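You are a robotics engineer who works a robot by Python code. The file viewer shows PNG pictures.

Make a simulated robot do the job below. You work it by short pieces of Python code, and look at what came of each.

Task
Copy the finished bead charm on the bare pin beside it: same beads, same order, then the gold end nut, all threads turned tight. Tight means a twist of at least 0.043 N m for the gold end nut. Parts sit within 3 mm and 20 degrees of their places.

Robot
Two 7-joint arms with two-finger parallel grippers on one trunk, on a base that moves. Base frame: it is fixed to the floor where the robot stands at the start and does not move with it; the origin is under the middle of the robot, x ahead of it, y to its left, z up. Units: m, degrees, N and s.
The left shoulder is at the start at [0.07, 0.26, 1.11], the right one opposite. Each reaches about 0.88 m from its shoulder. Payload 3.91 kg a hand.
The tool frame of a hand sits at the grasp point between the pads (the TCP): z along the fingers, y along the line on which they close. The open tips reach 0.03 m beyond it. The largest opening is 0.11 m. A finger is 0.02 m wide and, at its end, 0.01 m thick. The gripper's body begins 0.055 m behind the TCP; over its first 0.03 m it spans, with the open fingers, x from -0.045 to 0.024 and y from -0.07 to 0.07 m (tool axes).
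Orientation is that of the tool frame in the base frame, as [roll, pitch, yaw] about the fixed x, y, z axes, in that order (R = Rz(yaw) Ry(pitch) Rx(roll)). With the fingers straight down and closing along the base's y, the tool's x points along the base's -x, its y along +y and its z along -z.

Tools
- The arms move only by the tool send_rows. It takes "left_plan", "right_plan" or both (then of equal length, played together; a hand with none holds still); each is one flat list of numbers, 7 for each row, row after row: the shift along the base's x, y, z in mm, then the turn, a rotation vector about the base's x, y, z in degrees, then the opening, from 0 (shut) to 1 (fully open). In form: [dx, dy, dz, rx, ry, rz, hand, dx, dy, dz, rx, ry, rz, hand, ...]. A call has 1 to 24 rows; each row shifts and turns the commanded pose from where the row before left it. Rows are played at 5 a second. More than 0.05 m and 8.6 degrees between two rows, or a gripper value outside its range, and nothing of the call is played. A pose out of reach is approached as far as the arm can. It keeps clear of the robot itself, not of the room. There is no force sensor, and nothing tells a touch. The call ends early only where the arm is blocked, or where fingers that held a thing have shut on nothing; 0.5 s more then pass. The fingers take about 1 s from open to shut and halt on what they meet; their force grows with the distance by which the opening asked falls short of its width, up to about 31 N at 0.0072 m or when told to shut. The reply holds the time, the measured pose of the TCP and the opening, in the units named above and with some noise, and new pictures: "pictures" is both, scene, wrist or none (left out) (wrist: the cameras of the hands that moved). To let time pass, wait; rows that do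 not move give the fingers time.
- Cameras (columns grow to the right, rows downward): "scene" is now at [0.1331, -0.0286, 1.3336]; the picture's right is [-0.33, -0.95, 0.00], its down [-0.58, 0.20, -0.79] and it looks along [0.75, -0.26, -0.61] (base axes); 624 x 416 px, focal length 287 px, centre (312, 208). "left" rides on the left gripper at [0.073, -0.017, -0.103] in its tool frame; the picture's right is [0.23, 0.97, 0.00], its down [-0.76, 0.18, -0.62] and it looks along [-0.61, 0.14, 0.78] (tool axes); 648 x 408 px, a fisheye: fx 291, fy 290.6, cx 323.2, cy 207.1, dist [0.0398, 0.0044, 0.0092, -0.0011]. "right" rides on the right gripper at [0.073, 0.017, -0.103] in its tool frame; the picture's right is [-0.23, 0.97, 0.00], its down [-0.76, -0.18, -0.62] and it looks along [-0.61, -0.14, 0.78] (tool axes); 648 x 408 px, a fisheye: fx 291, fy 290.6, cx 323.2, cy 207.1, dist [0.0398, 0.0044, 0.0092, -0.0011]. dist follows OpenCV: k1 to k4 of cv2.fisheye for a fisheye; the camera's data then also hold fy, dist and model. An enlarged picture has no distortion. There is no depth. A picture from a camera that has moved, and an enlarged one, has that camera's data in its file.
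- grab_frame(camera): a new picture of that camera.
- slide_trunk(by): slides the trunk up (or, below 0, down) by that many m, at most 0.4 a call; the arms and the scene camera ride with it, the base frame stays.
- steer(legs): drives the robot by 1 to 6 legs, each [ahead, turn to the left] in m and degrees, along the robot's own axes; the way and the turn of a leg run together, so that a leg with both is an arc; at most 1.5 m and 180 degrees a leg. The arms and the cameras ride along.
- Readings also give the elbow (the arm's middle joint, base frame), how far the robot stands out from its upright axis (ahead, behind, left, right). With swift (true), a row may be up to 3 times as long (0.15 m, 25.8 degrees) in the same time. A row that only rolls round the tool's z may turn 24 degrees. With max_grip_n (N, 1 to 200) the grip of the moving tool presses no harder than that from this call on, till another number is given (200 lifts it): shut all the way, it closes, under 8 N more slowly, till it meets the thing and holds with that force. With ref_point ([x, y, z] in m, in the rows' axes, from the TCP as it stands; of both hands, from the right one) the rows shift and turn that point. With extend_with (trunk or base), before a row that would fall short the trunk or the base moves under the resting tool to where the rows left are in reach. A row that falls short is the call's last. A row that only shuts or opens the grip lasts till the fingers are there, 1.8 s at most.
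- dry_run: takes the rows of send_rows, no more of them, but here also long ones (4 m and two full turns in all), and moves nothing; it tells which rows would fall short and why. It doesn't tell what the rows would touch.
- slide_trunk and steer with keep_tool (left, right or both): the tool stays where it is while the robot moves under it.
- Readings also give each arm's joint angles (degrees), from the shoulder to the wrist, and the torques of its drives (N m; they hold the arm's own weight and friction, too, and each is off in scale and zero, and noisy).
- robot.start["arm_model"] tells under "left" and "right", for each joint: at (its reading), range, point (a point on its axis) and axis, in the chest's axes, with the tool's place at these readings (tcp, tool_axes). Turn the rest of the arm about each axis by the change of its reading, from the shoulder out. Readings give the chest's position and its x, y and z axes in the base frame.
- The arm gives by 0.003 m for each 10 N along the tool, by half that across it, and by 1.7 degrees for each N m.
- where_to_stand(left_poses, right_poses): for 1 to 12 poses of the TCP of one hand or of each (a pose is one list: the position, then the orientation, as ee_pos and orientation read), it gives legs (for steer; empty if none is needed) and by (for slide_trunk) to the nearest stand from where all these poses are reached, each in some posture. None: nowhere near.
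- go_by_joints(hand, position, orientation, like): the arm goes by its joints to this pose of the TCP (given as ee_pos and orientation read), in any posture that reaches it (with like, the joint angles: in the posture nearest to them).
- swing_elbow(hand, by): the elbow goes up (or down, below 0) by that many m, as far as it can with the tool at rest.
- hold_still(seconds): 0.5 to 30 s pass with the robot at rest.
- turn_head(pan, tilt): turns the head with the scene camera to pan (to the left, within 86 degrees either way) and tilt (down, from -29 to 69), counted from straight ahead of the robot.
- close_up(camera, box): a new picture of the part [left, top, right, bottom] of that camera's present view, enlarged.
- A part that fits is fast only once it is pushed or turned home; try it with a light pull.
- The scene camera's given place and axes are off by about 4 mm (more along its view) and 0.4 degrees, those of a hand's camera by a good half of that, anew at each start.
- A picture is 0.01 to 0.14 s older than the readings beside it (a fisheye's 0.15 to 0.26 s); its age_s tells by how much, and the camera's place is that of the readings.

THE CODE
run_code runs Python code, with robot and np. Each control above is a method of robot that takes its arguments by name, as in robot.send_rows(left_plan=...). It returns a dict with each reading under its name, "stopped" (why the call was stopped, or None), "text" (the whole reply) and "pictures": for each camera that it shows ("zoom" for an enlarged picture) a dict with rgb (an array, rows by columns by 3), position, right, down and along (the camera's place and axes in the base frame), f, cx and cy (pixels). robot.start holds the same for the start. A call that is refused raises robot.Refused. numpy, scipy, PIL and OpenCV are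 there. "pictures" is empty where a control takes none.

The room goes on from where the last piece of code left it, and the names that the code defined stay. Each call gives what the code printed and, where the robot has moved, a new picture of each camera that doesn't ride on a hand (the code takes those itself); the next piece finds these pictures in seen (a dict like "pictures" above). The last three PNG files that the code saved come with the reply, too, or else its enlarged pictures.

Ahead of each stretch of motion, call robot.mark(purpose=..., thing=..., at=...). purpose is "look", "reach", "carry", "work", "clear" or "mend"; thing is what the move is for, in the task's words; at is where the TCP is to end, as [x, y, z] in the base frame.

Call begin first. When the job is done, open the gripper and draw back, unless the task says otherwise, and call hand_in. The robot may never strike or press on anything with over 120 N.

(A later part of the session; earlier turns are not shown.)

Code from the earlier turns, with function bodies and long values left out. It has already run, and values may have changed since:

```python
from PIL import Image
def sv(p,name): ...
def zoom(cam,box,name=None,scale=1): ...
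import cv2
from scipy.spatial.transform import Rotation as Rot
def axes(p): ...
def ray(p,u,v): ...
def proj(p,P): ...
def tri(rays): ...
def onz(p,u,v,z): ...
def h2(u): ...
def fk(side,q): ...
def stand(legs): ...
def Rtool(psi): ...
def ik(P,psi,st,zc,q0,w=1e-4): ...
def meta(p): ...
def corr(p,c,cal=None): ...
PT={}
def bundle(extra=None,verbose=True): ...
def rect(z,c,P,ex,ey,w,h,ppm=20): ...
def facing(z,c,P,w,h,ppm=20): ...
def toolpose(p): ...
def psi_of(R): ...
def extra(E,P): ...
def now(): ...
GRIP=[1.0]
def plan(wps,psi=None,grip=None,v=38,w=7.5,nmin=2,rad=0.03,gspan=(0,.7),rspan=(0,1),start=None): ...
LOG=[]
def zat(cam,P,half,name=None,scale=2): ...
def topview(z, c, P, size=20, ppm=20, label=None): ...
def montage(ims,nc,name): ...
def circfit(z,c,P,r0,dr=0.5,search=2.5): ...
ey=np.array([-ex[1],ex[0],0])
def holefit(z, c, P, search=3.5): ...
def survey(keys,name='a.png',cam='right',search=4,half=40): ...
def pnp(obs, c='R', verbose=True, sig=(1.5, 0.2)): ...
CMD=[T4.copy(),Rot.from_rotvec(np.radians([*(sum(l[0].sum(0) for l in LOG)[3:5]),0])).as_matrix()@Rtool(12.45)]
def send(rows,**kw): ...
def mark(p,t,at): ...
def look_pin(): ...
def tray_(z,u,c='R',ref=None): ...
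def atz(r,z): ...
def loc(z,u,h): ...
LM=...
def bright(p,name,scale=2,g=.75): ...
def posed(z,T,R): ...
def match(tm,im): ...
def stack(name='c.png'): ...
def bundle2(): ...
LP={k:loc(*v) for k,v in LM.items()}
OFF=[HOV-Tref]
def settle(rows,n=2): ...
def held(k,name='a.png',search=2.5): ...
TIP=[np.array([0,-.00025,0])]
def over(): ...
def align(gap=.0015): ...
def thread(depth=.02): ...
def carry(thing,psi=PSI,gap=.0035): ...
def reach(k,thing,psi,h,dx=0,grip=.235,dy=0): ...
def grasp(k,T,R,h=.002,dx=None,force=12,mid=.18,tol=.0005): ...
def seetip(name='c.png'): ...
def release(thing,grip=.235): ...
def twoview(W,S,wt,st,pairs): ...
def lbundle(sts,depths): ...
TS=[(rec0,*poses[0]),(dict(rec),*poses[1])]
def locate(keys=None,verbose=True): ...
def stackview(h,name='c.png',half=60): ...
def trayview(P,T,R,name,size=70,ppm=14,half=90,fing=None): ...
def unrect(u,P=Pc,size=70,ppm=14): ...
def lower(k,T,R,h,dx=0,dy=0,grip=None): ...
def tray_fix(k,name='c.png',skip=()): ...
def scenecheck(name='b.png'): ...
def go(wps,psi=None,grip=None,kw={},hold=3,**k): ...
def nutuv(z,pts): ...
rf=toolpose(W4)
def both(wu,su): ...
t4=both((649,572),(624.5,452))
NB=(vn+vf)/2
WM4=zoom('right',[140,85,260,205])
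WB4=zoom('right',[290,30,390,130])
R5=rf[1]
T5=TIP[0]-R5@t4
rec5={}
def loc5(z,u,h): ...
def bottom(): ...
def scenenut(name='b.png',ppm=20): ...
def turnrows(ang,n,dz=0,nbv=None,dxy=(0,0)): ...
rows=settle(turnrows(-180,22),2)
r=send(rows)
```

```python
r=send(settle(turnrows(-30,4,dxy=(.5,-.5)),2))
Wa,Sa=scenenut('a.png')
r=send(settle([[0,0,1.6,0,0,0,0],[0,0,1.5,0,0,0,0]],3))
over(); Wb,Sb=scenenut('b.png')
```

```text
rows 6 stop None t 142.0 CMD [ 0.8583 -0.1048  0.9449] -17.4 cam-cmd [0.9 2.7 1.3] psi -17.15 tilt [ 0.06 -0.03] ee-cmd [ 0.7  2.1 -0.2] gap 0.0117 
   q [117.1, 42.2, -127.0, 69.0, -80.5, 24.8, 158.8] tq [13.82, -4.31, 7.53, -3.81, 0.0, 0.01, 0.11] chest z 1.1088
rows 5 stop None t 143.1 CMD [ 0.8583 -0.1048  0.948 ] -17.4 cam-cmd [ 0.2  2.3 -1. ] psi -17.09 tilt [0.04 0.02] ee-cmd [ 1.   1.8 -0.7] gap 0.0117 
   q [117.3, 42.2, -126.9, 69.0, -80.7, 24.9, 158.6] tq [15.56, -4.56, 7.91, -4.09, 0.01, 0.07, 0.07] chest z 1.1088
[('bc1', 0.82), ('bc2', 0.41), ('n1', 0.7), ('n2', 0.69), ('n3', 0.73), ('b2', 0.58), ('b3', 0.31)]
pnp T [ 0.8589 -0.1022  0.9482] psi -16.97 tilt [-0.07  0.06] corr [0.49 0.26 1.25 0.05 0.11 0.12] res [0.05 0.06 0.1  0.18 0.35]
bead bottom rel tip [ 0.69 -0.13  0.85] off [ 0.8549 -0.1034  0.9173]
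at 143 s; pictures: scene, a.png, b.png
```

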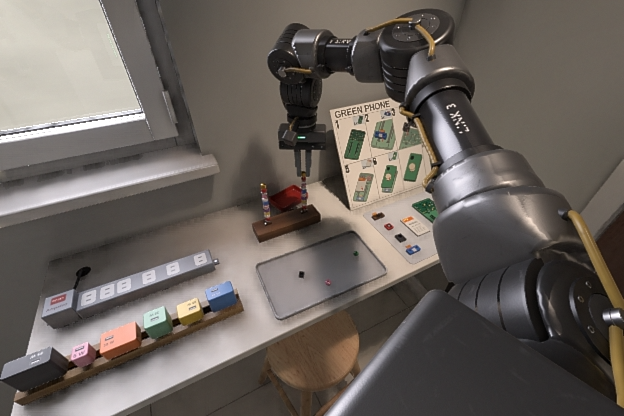

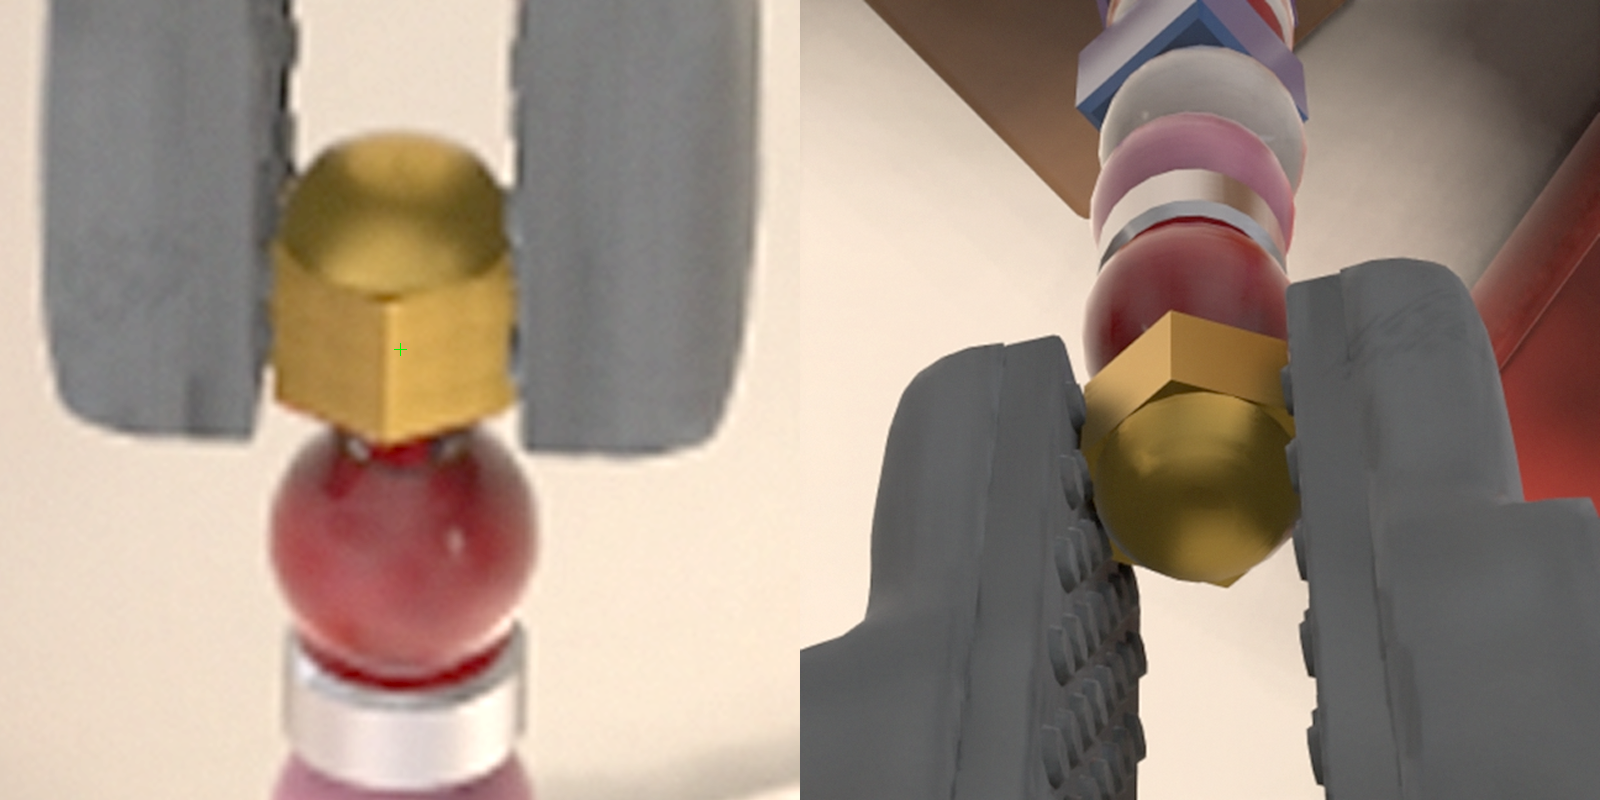

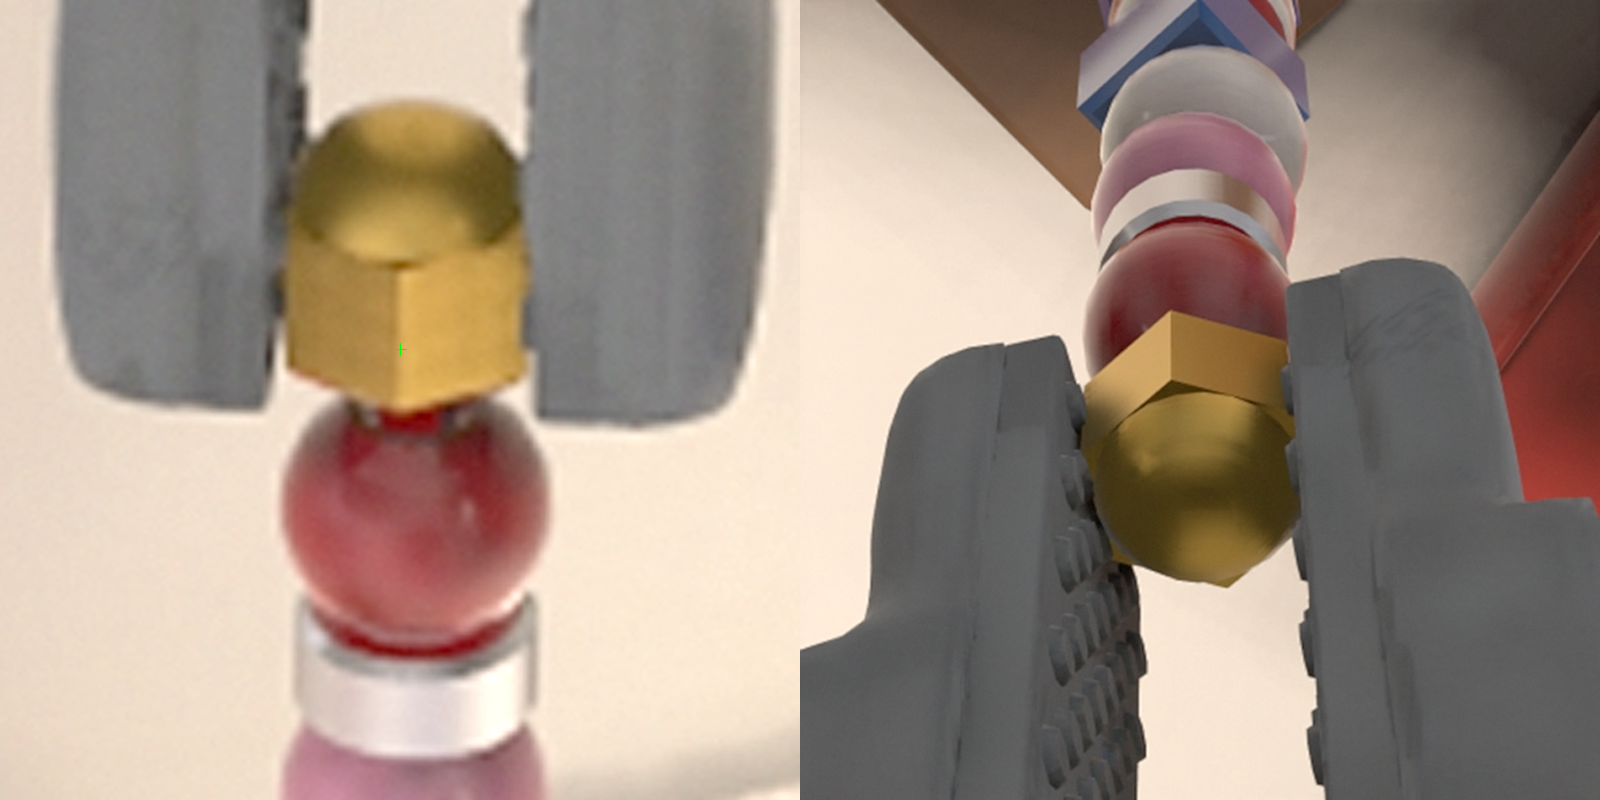

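```python
AX=np.array([.8555,-.1035])
def rolls(sign,g,steps): return [[0,0,0,0,0,sign*a,g] for a in steps]
def windback(z):
    d=(np.r_[AX,z]-CMD[0])*1000
    rows=[[0,0,0,0,0,0,.2],[*d,0,0,8,.2]]+rolls(1,.2,[18]+[23]*11+[15,6])+[[0,0,0,0,0,0,.2]]*2
    assert abs(sum(r[5] for r in rows)-300)<1e-6
    t=robot.dry_run(right_plan=[float(x) for x in np.ravel(rows)])['text']; assert 'every row' in t,t
    return send(rows)
mark('work','gold end nut',[*AX,.9465])
send([[0,.2,-1.1,0,0,0,0],[0,0,-.9,0,0,0,0],[0,0,0,0,0,0,0]])
NB0=NB.copy(); NB=np.array([0,0,.0302])
windback(.9468)
Wc,Sc=scenenut('a.png')
```

```text
rows 3 stop None t 143.8 CMD [ 0.8583 -0.1046  0.946 ] -17.4 cam-cmd [-0.1  3.2 -0.9] psi -17.12 tilt [ 0.14 -0.03] ee-cmd [-0.4  2.  -0.8] gap 0.0117 
   q [117.1, 42.3, -126.8, 69.3, -80.6, 24.6, 158.9] tq [14.44, -4.51, 7.67, -4.05, 0.04, 0.17, 0.06] chest z 1.1088
rows 18 stop None t 147.8 CMD [ 0.8555 -0.1035  0.9468] -77.4 cam-cmd [ 2.3  1.4 -2.6] psi -76.86 tilt [ 0.15 -0.06] ee-cmd [ 2.4  1.5 -2.1] gap 0.0219 
   q [122.6, 39.8, -140.0, 73.7, -70.2, 31.0, -135.4] tq [14.47, -5.1, 7.51, -5.12, 0.08, 0.07, 0.12] chest z 1.1088
at 148 s; pictures: scene, a.png
```

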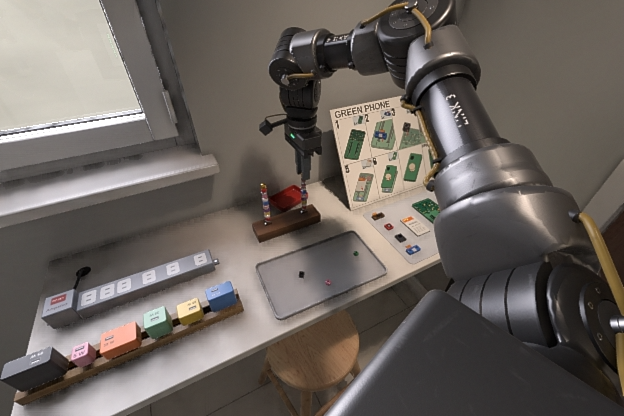

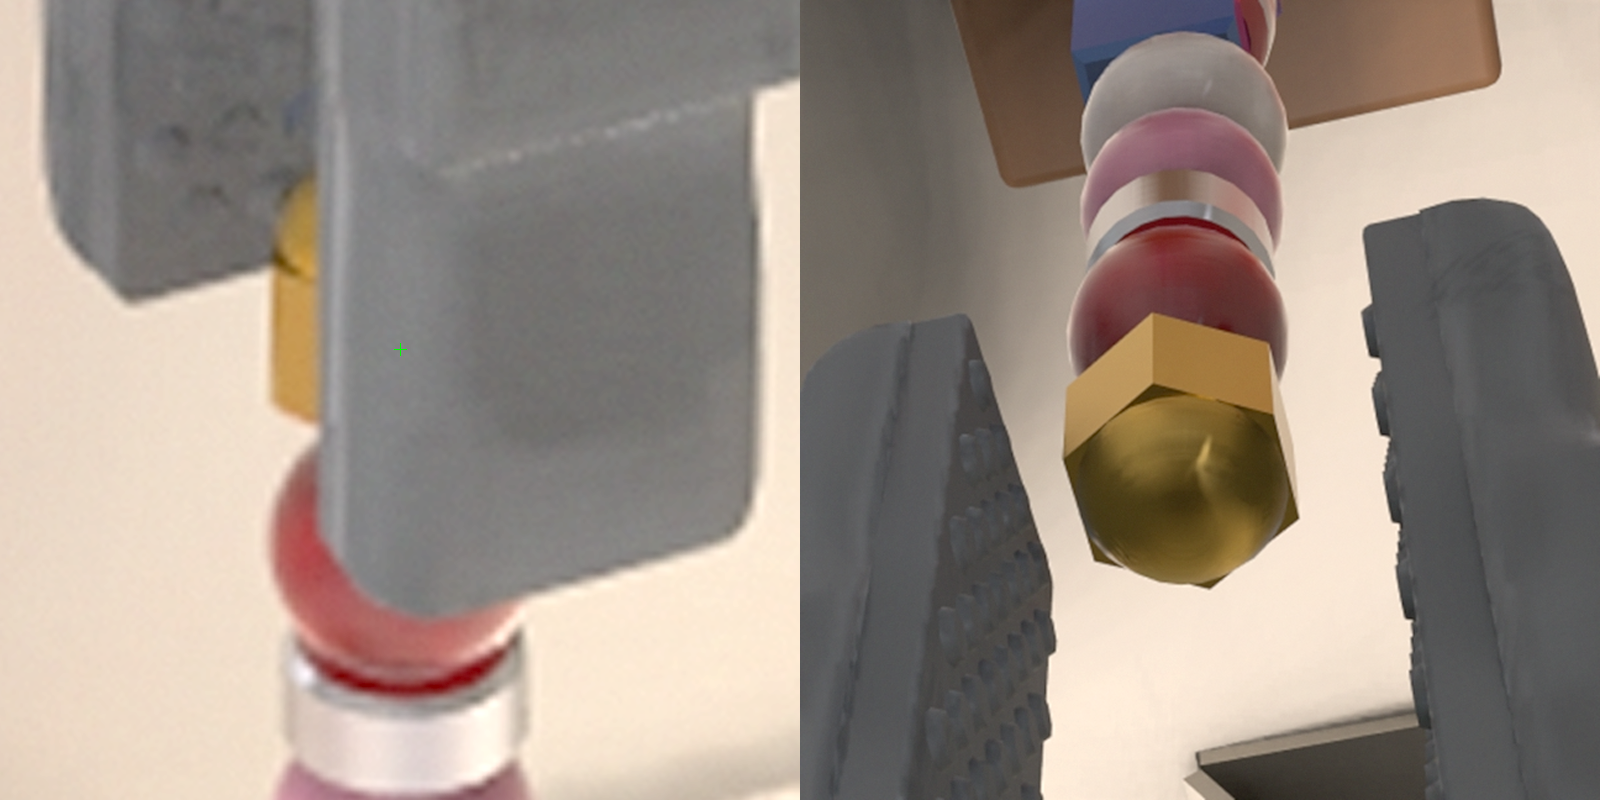

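```python
def stroke(force=4,dz=-.4,pre=(0,0),post=(0,0)):
    rows=([[*pre,0,0,0,0,.15]] if any(pre) else [])+[[0,0,0,0,0,0,0],[post[0]/2,post[1]/2,dz/2,0,0,-7,0]]+rolls(-1,0,[14]+[20]*13+[12])+[[post[0]/2,post[1]/2,dz/2,0,0,-7,0]]+[[0,0,0,0,0,0,0]]*2
    assert abs(sum(r[5] for r in rows)+300)<1e-6
    return send(rows,max_grip_n=force)
stroke(pre=(-.6,-.1)); AX=CMD[0][:2].copy()
over(); Wd,Sd=scenenut('a.png'); stack('b.png')
```

```text
rows 21 stop None t 153.2 CMD [ 0.8549 -0.1036  0.9464] -17.4 cam-cmd [ 1.4  2.6 -4.3] psi -17.11 tilt [-0.28 -0.11] ee-cmd [ 0.4  2.4 -2.2] gap 0.0115 
   q [117.0, 42.4, -126.7, 70.0, -80.5, 24.6, 159.6] tq [15.03, -3.76, 7.67, -3.14, 0.1, 0.11, 0.07] chest z 1.1101
[('bc1', 0.83), ('bc2', 0.37), ('n1', 0.61), ('n2', 0.67), ('n3', 0.66), ('b1', 0.2), ('b2', 0.51), ('b3', 0.21)]
pnp T [ 0.8571 -0.1001  0.9426] psi -17.16 tilt [-0.32 -0.15] corr [ 0.88  0.96  0.55 -0.04  0.04 -0.05] res [0.01 0.05 0.12 0.08]
bead bottom rel tip [ 0.31  0.65 -1.85] off [ 0.8545 -0.1041  0.9181]
at 153 s; pictures: scene, a.png, b.png
```

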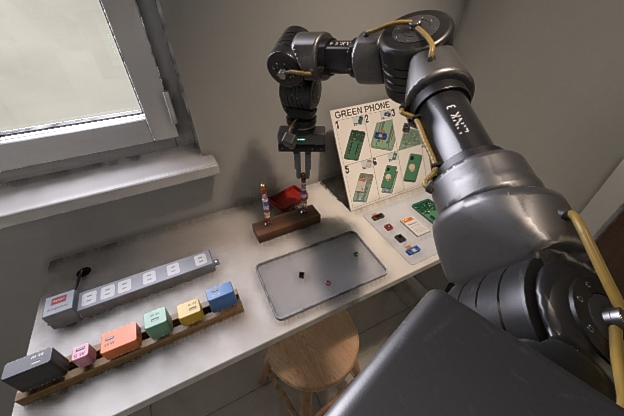

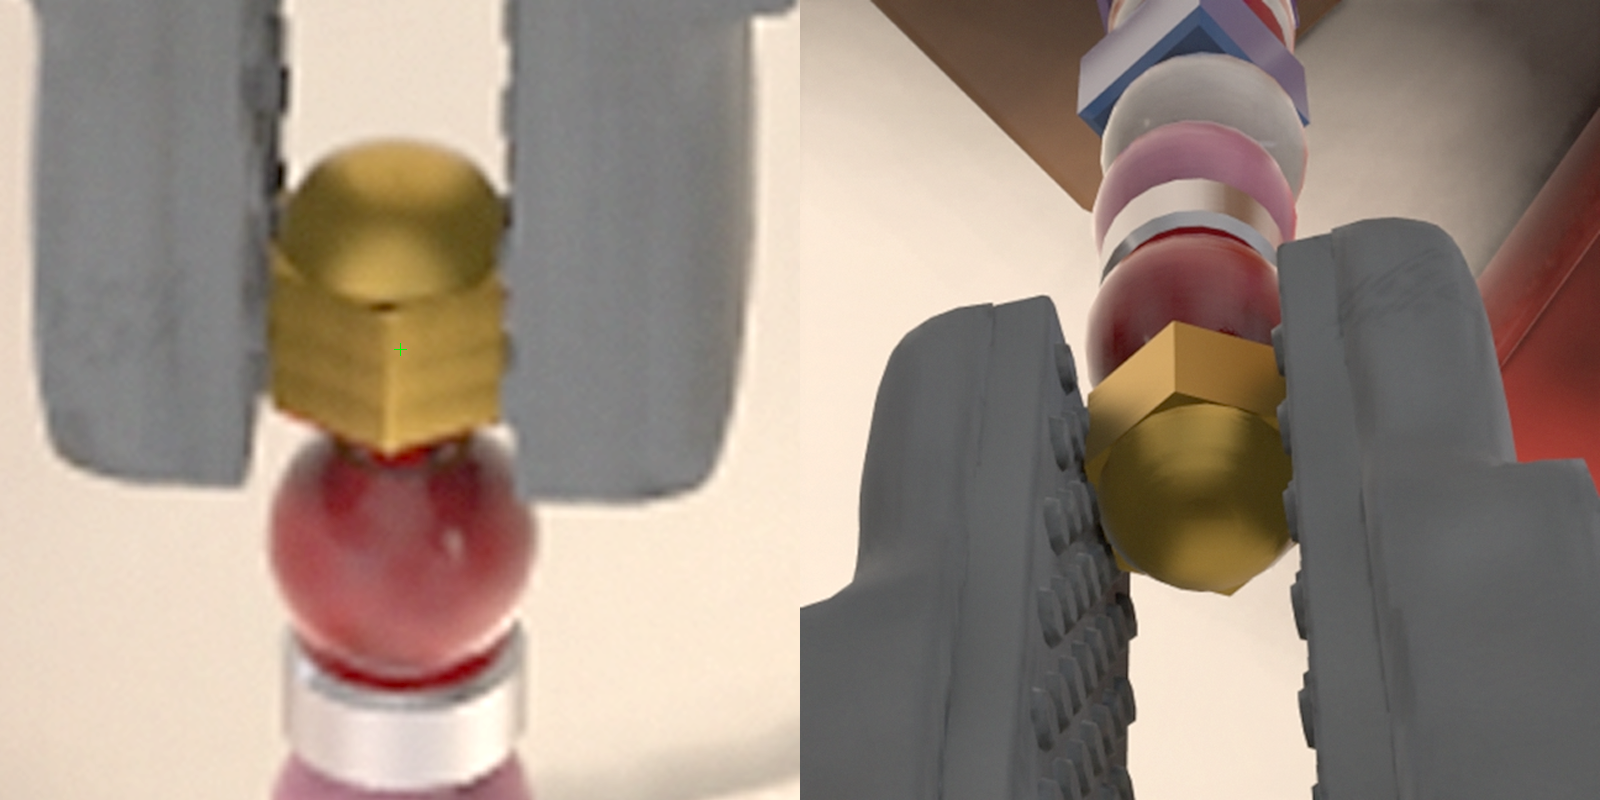

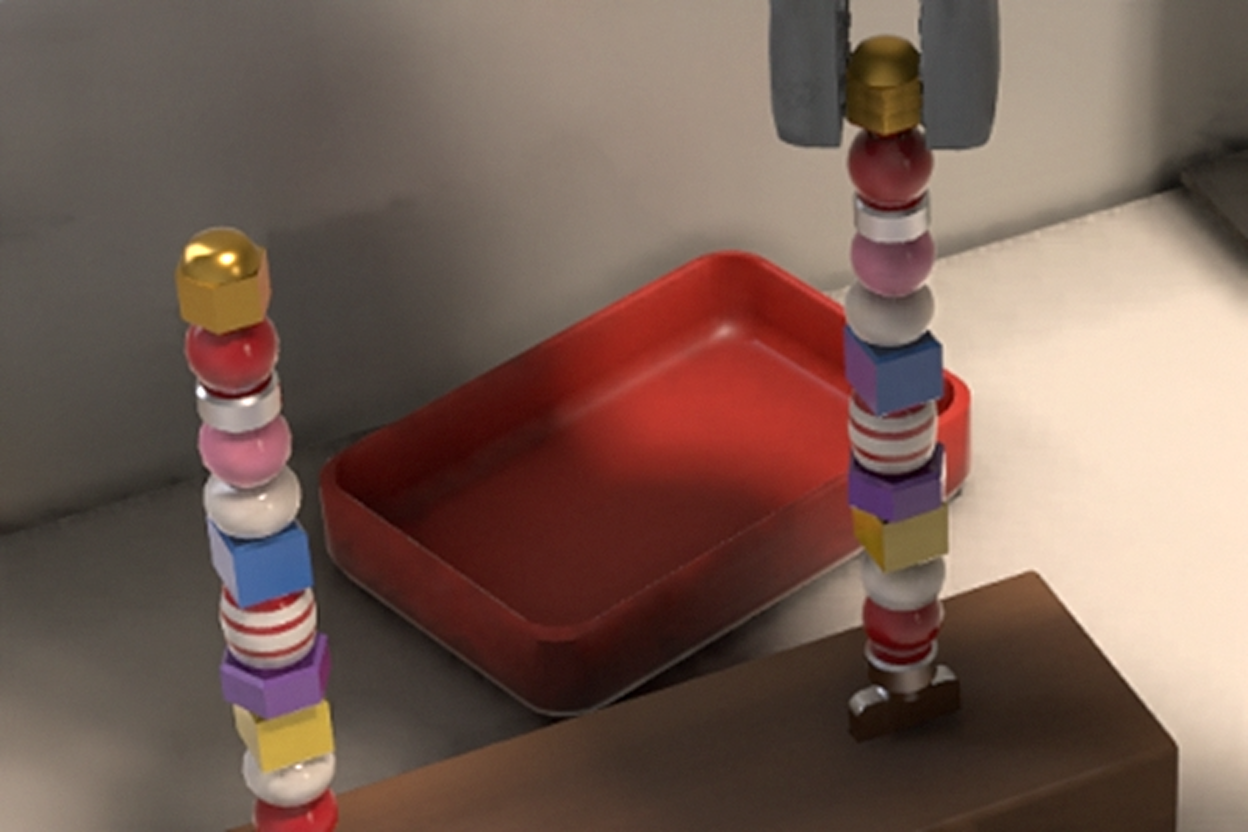

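```python
def fimg(S): return facing(S,'S',PT['tip']+[0,0,-.010],30,50,20)
REFI=fimg(Sa)
def descent(S):
    im=fimg(S)
    a=match(REFI[100:440,200:400],im[50:550,150:450]); b=match(REFI[640:900,160:450],im[590:950,110:500])
    dn=a[1]+30; print('nut px %.1f %.1f (%.2f)  spacer px %.1f %.1f (%.2f)  descent mm %.2f'%(a[0],dn,a[2],b[0],b[1],b[2],(dn-b[1])/20/.83)); return (dn-b[1])/20/.83
D=[descent(Sd)]
AX=AX+[0,-.0002]
for i in range(2):
    windback(CMD[0][2]); stroke(dz=-.55)
    We,Se=scenenut('ab'[i]+'.png'); D.append(descent(Se))
    if D[-1]-D[-2]<.25: break
stack('c.png')
```

```text
nut px -1.1 8.7 (0.82)  spacer px -0.6 0.6 (0.96)  descent mm 0.49
rows 18 stop None t 157.2 CMD [ 0.8549 -0.1038  0.9464] -77.4 cam-cmd [ 0.5  1.4 -2.5] psi -77.04 tilt [-0.09  0.15] ee-cmd [ 0.7  1.4 -1.2] gap 0.0217 
   q [123.0, 39.9, -140.5, 74.1, -69.8, 31.4, -134.9] tq [15.17, -5.11, 7.15, -4.48, 0.15, 0.09, 0.08] chest z 1.1085
rows 20 stop None t 162.2 CMD [ 0.8549 -0.1038  0.9458] -17.4 cam-cmd [ 2.2  3.6 -1.6] psi -17.06 tilt [-0.08 -0.07] ee-cmd [2.  2.3 0.1] gap 0.0121 
   q [117.3, 42.5, -127.0, 70.5, -80.2, 24.6, 159.9] tq [15.27, -3.74, 8.38, -3.39, 0.07, 0.12, 0.07] chest z 1.1104
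nut px -0.3 3.8 (0.73)  spacer px -1.1 -11.7 (0.88)  descent mm 0.93
rows 18 stop None t 166.3 CMD [ 0.8549 -0.1038  0.9458] -77.4 cam-cmd [ 1.5  1.3 -1.9] psi -77.18 tilt [-0.13 -0.03] ee-cmd [ 0.8  2.2 -2.1] gap 0.0218 
   q [122.5, 39.9, -139.9, 73.7, -70.2, 31.1, -135.3] tq [14.48, -5.07, 7.46, -5.01, 0.06, 0.11, 0.12] chest z 1.1084
rows 20 stop None t 171.3 CMD [ 0.8549 -0.1038  0.9453] -17.4 cam-cmd [ 1.   1.9 -3.4] psi -17.06 tilt [-0.25 -0.24] ee-cmd [ 0.9  2.5 -1.6] gap 0.0117 
   q [117.4, 42.2, -127.8, 70.2, -79.8, 25.1, 159.8] tq [14.96, -3.8, 8.0, -3.49, 0.12, 0.02, 0.05] chest z 1.1111
nut px 2.7 19.1 (0.68)  spacer px 3.1 -6.1 (0.84)  descent mm 1.52
at 171 s; pictures: scene, a.png, b.png, c.png
```

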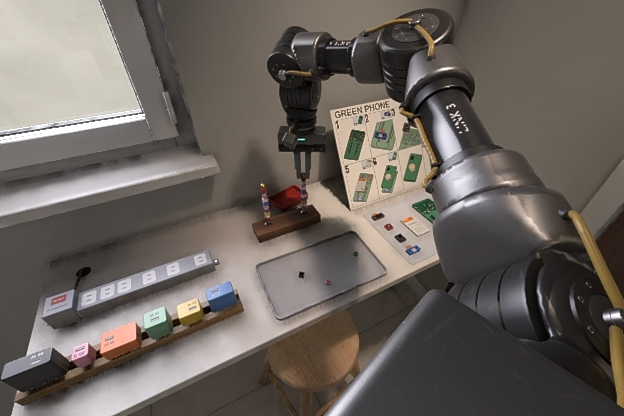

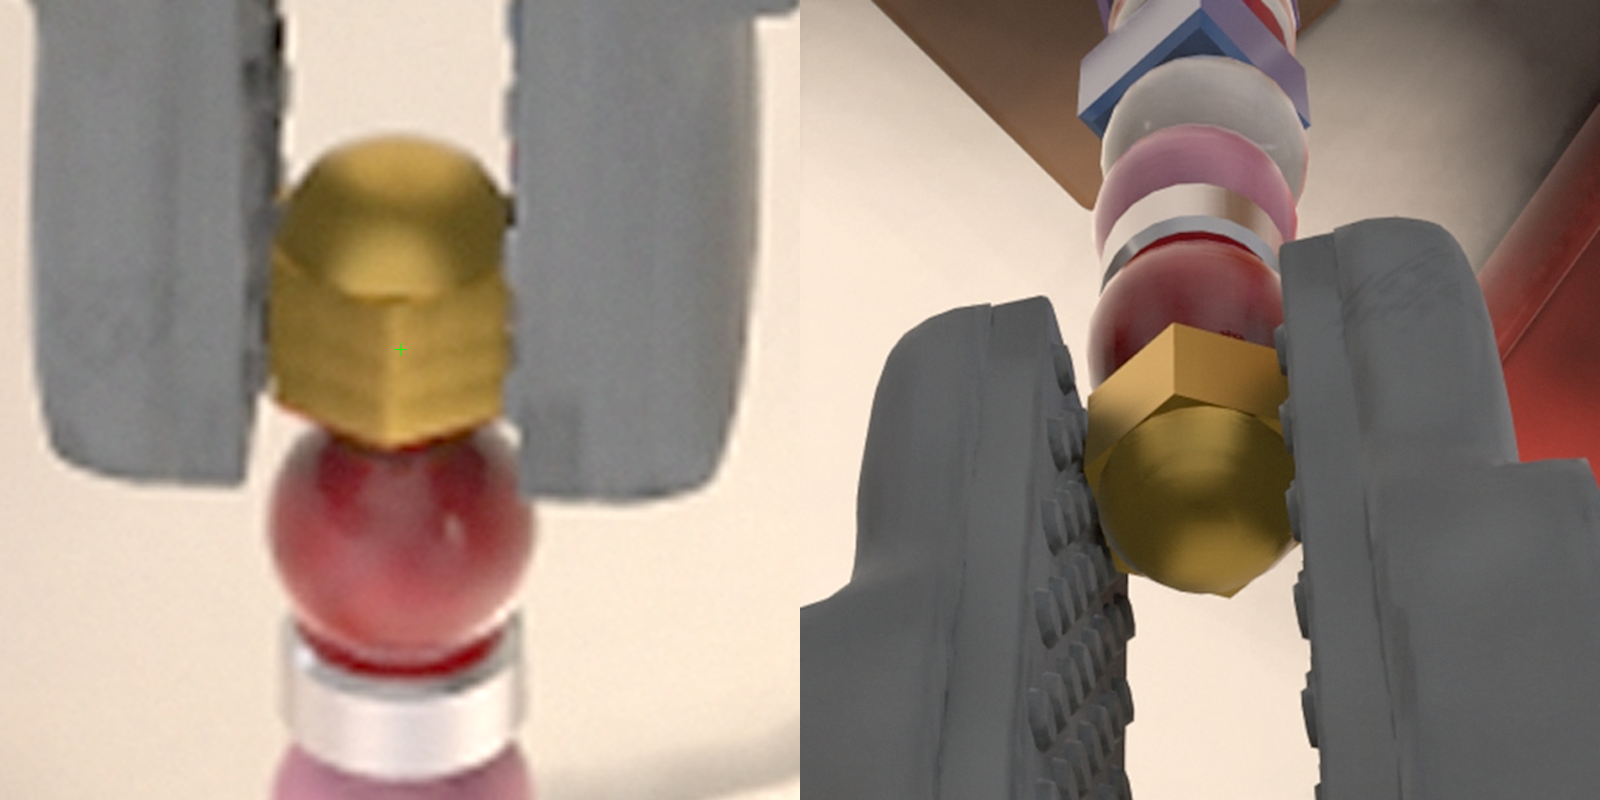

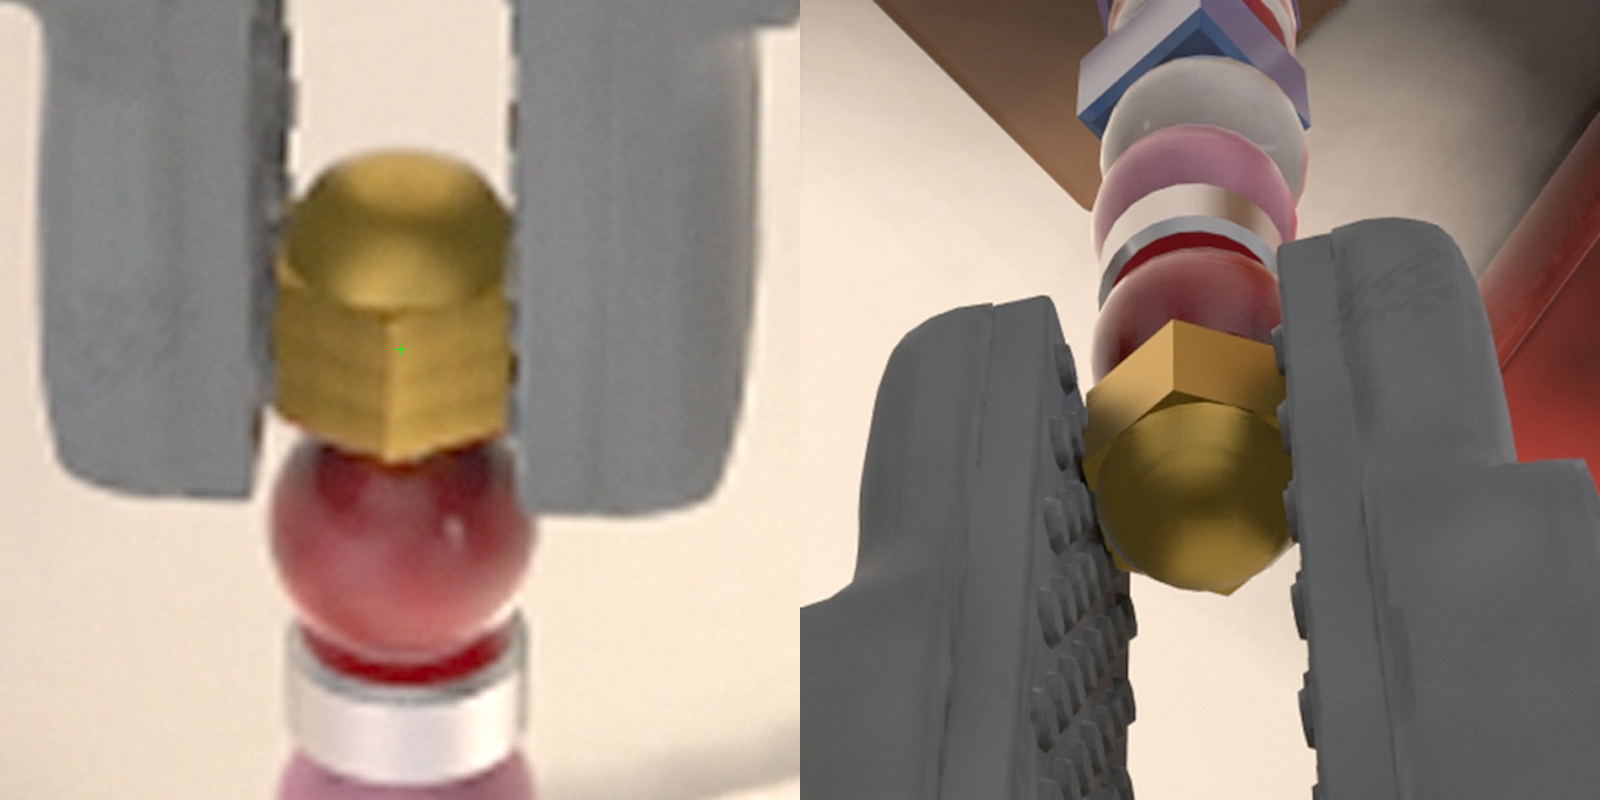

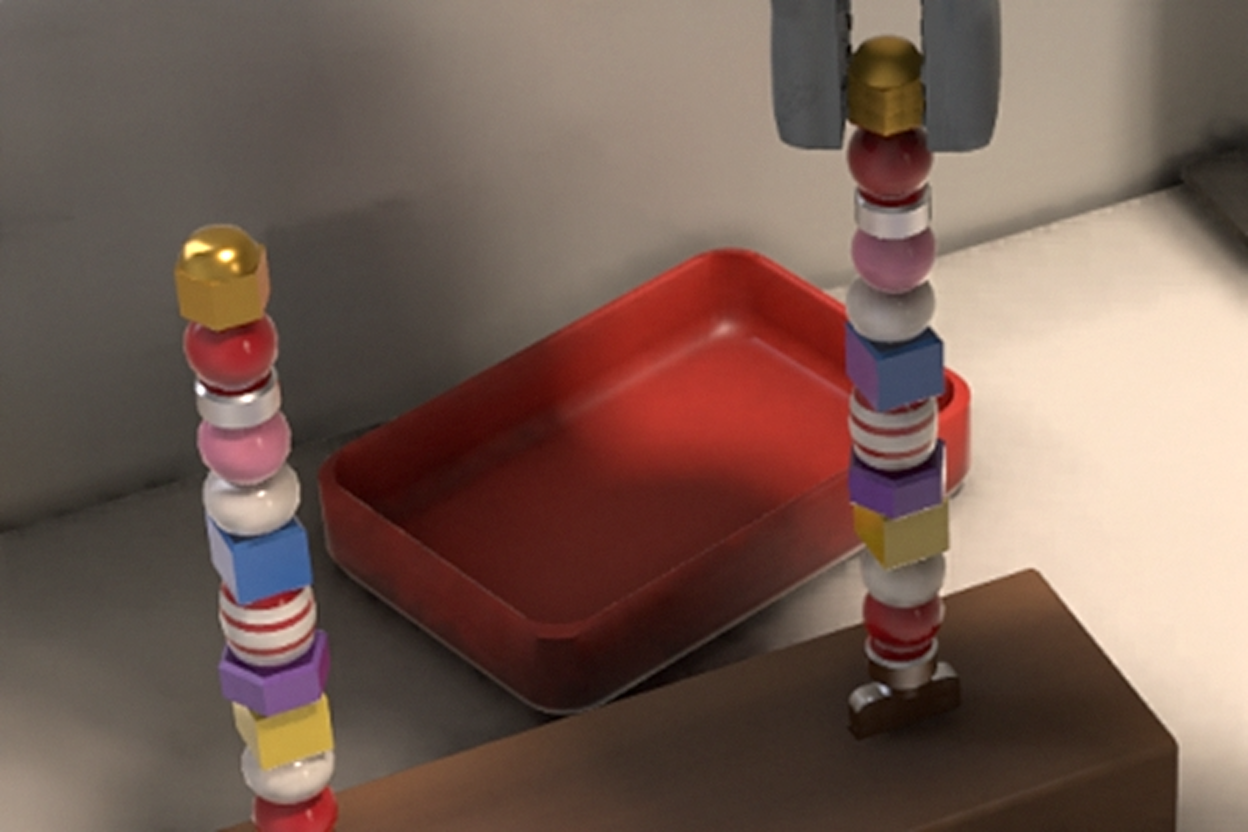

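```python
for i in range(2):
    windback(CMD[0][2]+.0003); stroke(dz=-.5)
    We,Se=scenenut('ab'[i]+'.png'); D.append(descent(Se))
    if D[-1]-D[-2]<.25 or LOG[-1][1]['right_finger_gap']>.0124: break
stack('c.png')
```

```text
rows 18 stop None t 175.3 CMD [ 0.8549 -0.1038  0.9456] -77.4 cam-cmd [ 1.1  3.3 -3.5] psi -77.10 tilt [ 0.07 -0.04] ee-cmd [ 0.6  2.6 -2.1] gap 0.0218 
   q [121.9, 40.3, -138.3, 73.8, -71.3, 30.0, -135.5] tq [14.36, -4.54, 7.58, -5.05, 0.05, 0.16, 0.11] chest z 1.111
rows 20 stop None t 180.3 CMD [ 0.8549 -0.1038  0.9451] -17.4 cam-cmd [ 1.5  2.  -1.7] psi -17.13 tilt [-0.18 -0.13] ee-cmd [ 1.1  2.6 -1.5] gap 0.0118 
   q [117.2, 42.4, -127.4, 70.1, -79.9, 24.9, 159.8] tq [14.97, -3.82, 7.92, -3.29, 0.11, 0.05, 0.06] chest z 1.1112
nut px -0.3 25.0 (0.68)  spacer px 0.4 -7.4 (0.87)  descent mm 1.95
rows 18 stop None t 184.3 CMD [ 0.8549 -0.1038  0.9454] -77.4 cam-cmd [ 0.3  2.  -1.9] psi -77.09 tilt [ 0.09 -0.04] ee-cmd [ 0.4  0.5 -1.9] gap 0.0219 
   q [122.8, 40.1, -140.0, 74.5, -69.9, 30.7, -134.6] tq [14.57, -5.22, 7.61, -5.17, 0.05, 0.12, 0.13] chest z 1.1108
rows 20 stop None t 189.3 CMD [ 0.8549 -0.1038  0.9449] -17.4 cam-cmd [ 1.8  1.2 -0.1] psi -17.08 tilt [-0.08 -0.16] ee-cmd [ 1.1  2.7 -1.1] gap 0.0137 
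   q [117.8, 42.2, -128.2, 70.5, -79.4, 25.3, 160.1] tq [13.87, -3.87, 7.2, -3.07, 0.1, 0.05, 0.09] chest z 1.11
nut px -1.1 41.3 (0.43)  spacer px -7.8 8.1 (0.84)  descent mm 2.00
at 189 s; pictures: scene, a.png, b.png, c.png
```

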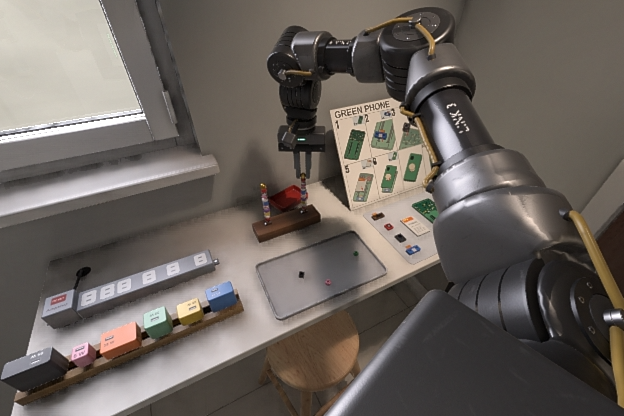

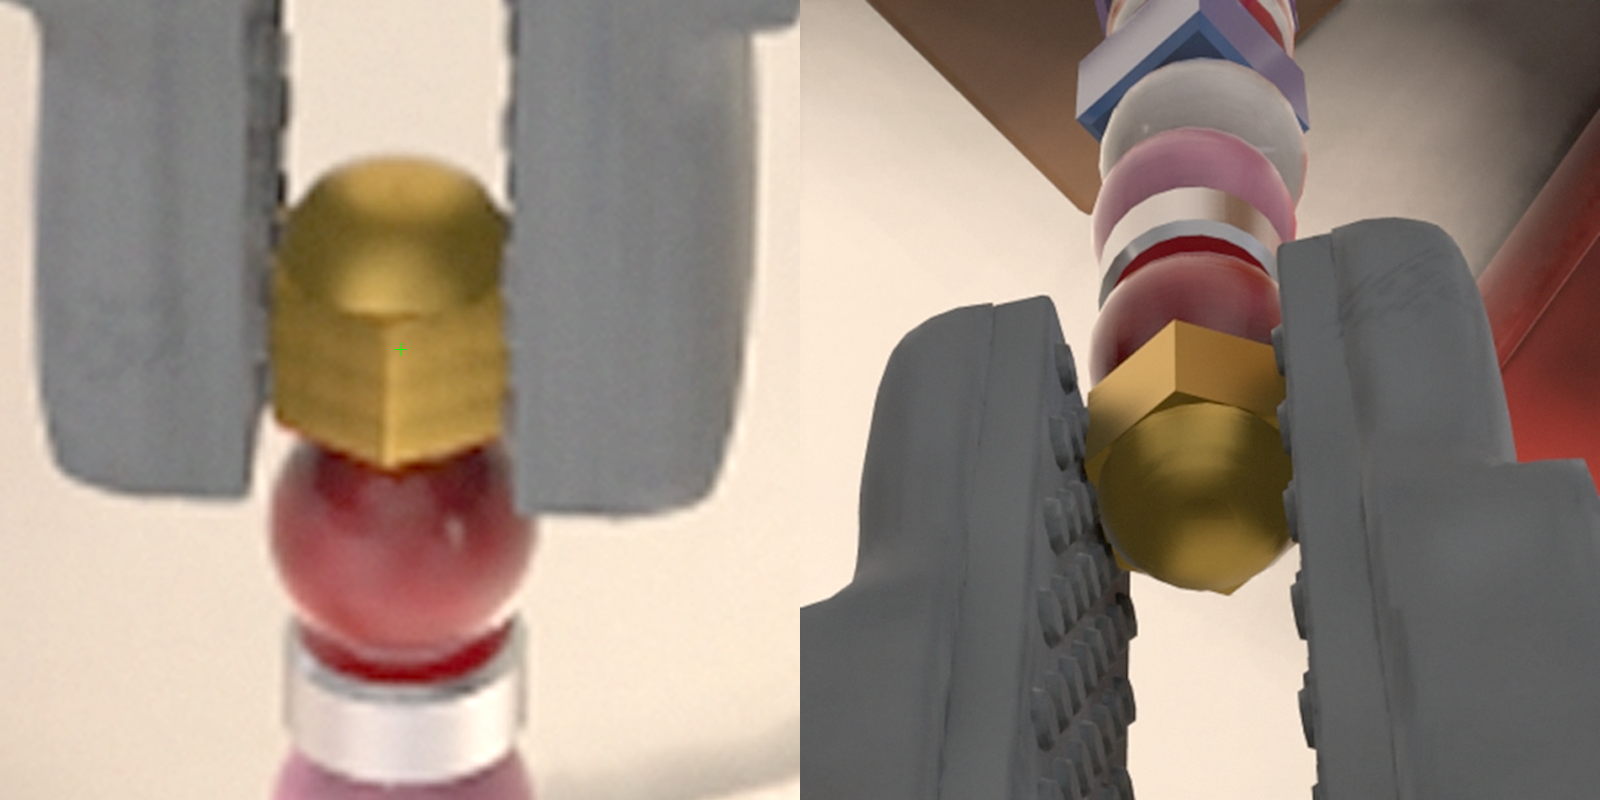

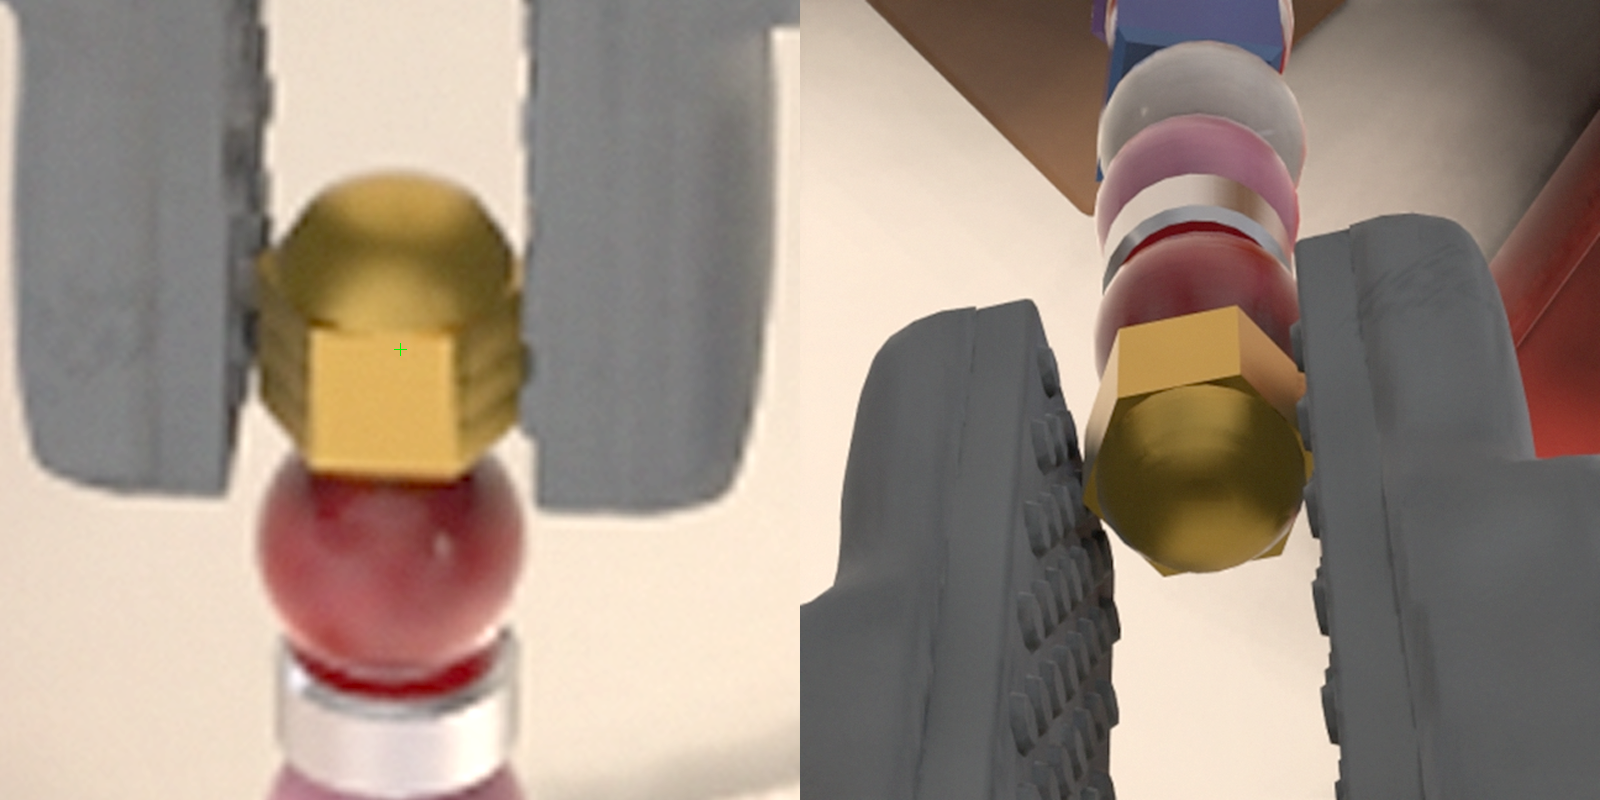

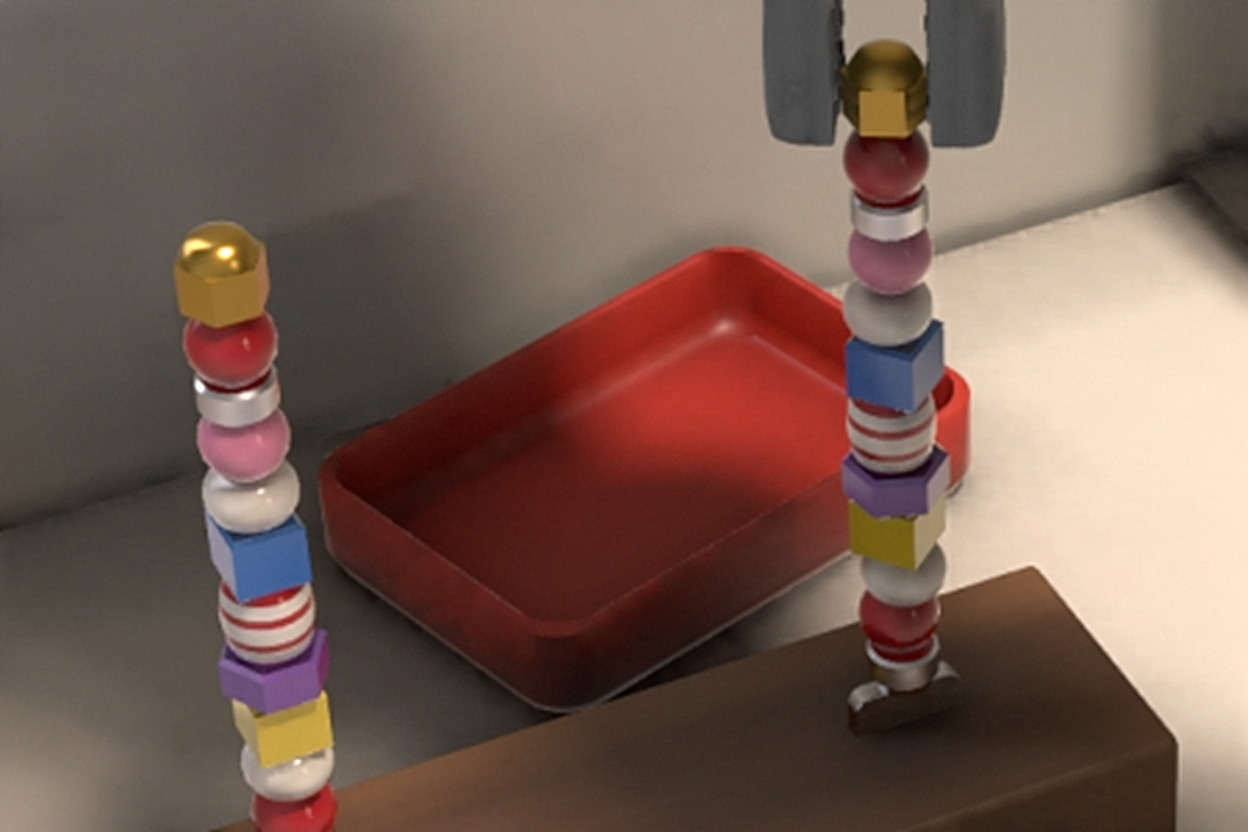

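```python
MODEL=PT['tip']+ey*.11
def column(P,ppm=10):
    out=[]
    for zc in (-.02,-.095):
        S=zat('scene',P+[0,0,zc],22); d=P+[0,0,zc]-corr(S,'S')['position']; rr=np.cross(d,[0,0,1]); rr/=np.linalg.norm(rr)
        out.append(rect(S,'S',P+[0,0,zc],rr,[0,0,-1],36,75,ppm))
    return np.vstack(out)
def compare(name='a.png'):
    im=np.hstack([column(MODEL),column(PT['tip'])]).astype(float); Image.fromarray(np.clip(255*(im/np.percentile(im,99.7))**.8,0,255).astype(np.uint8)).save(name)
compare()
F6=robot.grab_frame(camera='right')['pictures']['right'];bright(F6,'b.png',2,1)
T,R=now(); bright(zat('right',T+[0,0,-.11],50),'c.png',2)
print(LOG[-1][1]['text'])
```

```text
clock: 189.3
left_ee_pos: [0.512, 0.5237, 1.1201]
left_orientation: [-179.9, 0.0, -150.7]
left_finger_gap: 0.1103
left_joint angles: [133.9, 13.4, -129.1, 69.3, -83.9, 48.4, 133.3]
left_joint torques: [22.43, -2.63, 5.71, -3.24, -0.18, -0.11, 0.04]
left_elbow: [0.2664, 0.4858, 1.3556]
right_ee_pos: [0.856, -0.1011, 0.9438]
right_orientation: [-179.8, -0.2, 163.0]
right_finger_gap: 0.0137
right_joint angles: [117.8, 42.2, -128.2, 70.5, -79.4, 25.3, 160.1]
right_joint torques: [13.87, -3.87, 7.2, -3.07, 0.1, 0.05, 0.09]
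right_elbow: [0.6526, -0.2348, 1.2305]
right joints allow a turn about the tool's z of: [10.0, -340.0]
trunk travel left (down, up): [-0.62, 0.32]
robot x, y, heading: [0.1157, 0.0312, 29.6]
stands out: [0.641, 0.284, 0.408, 0.576]
chest position: [0.1153, 0.0301, 1.11]
chest axes: [[0.8719, 0.4896, 0.0], [-0.4896, 0.8719, 0.0], [0.0, 0.0, 1.0]]
head pan, tilt: [-44.1, 40.1]
at 189 s; pictures: a.png, b.png, c.png
```

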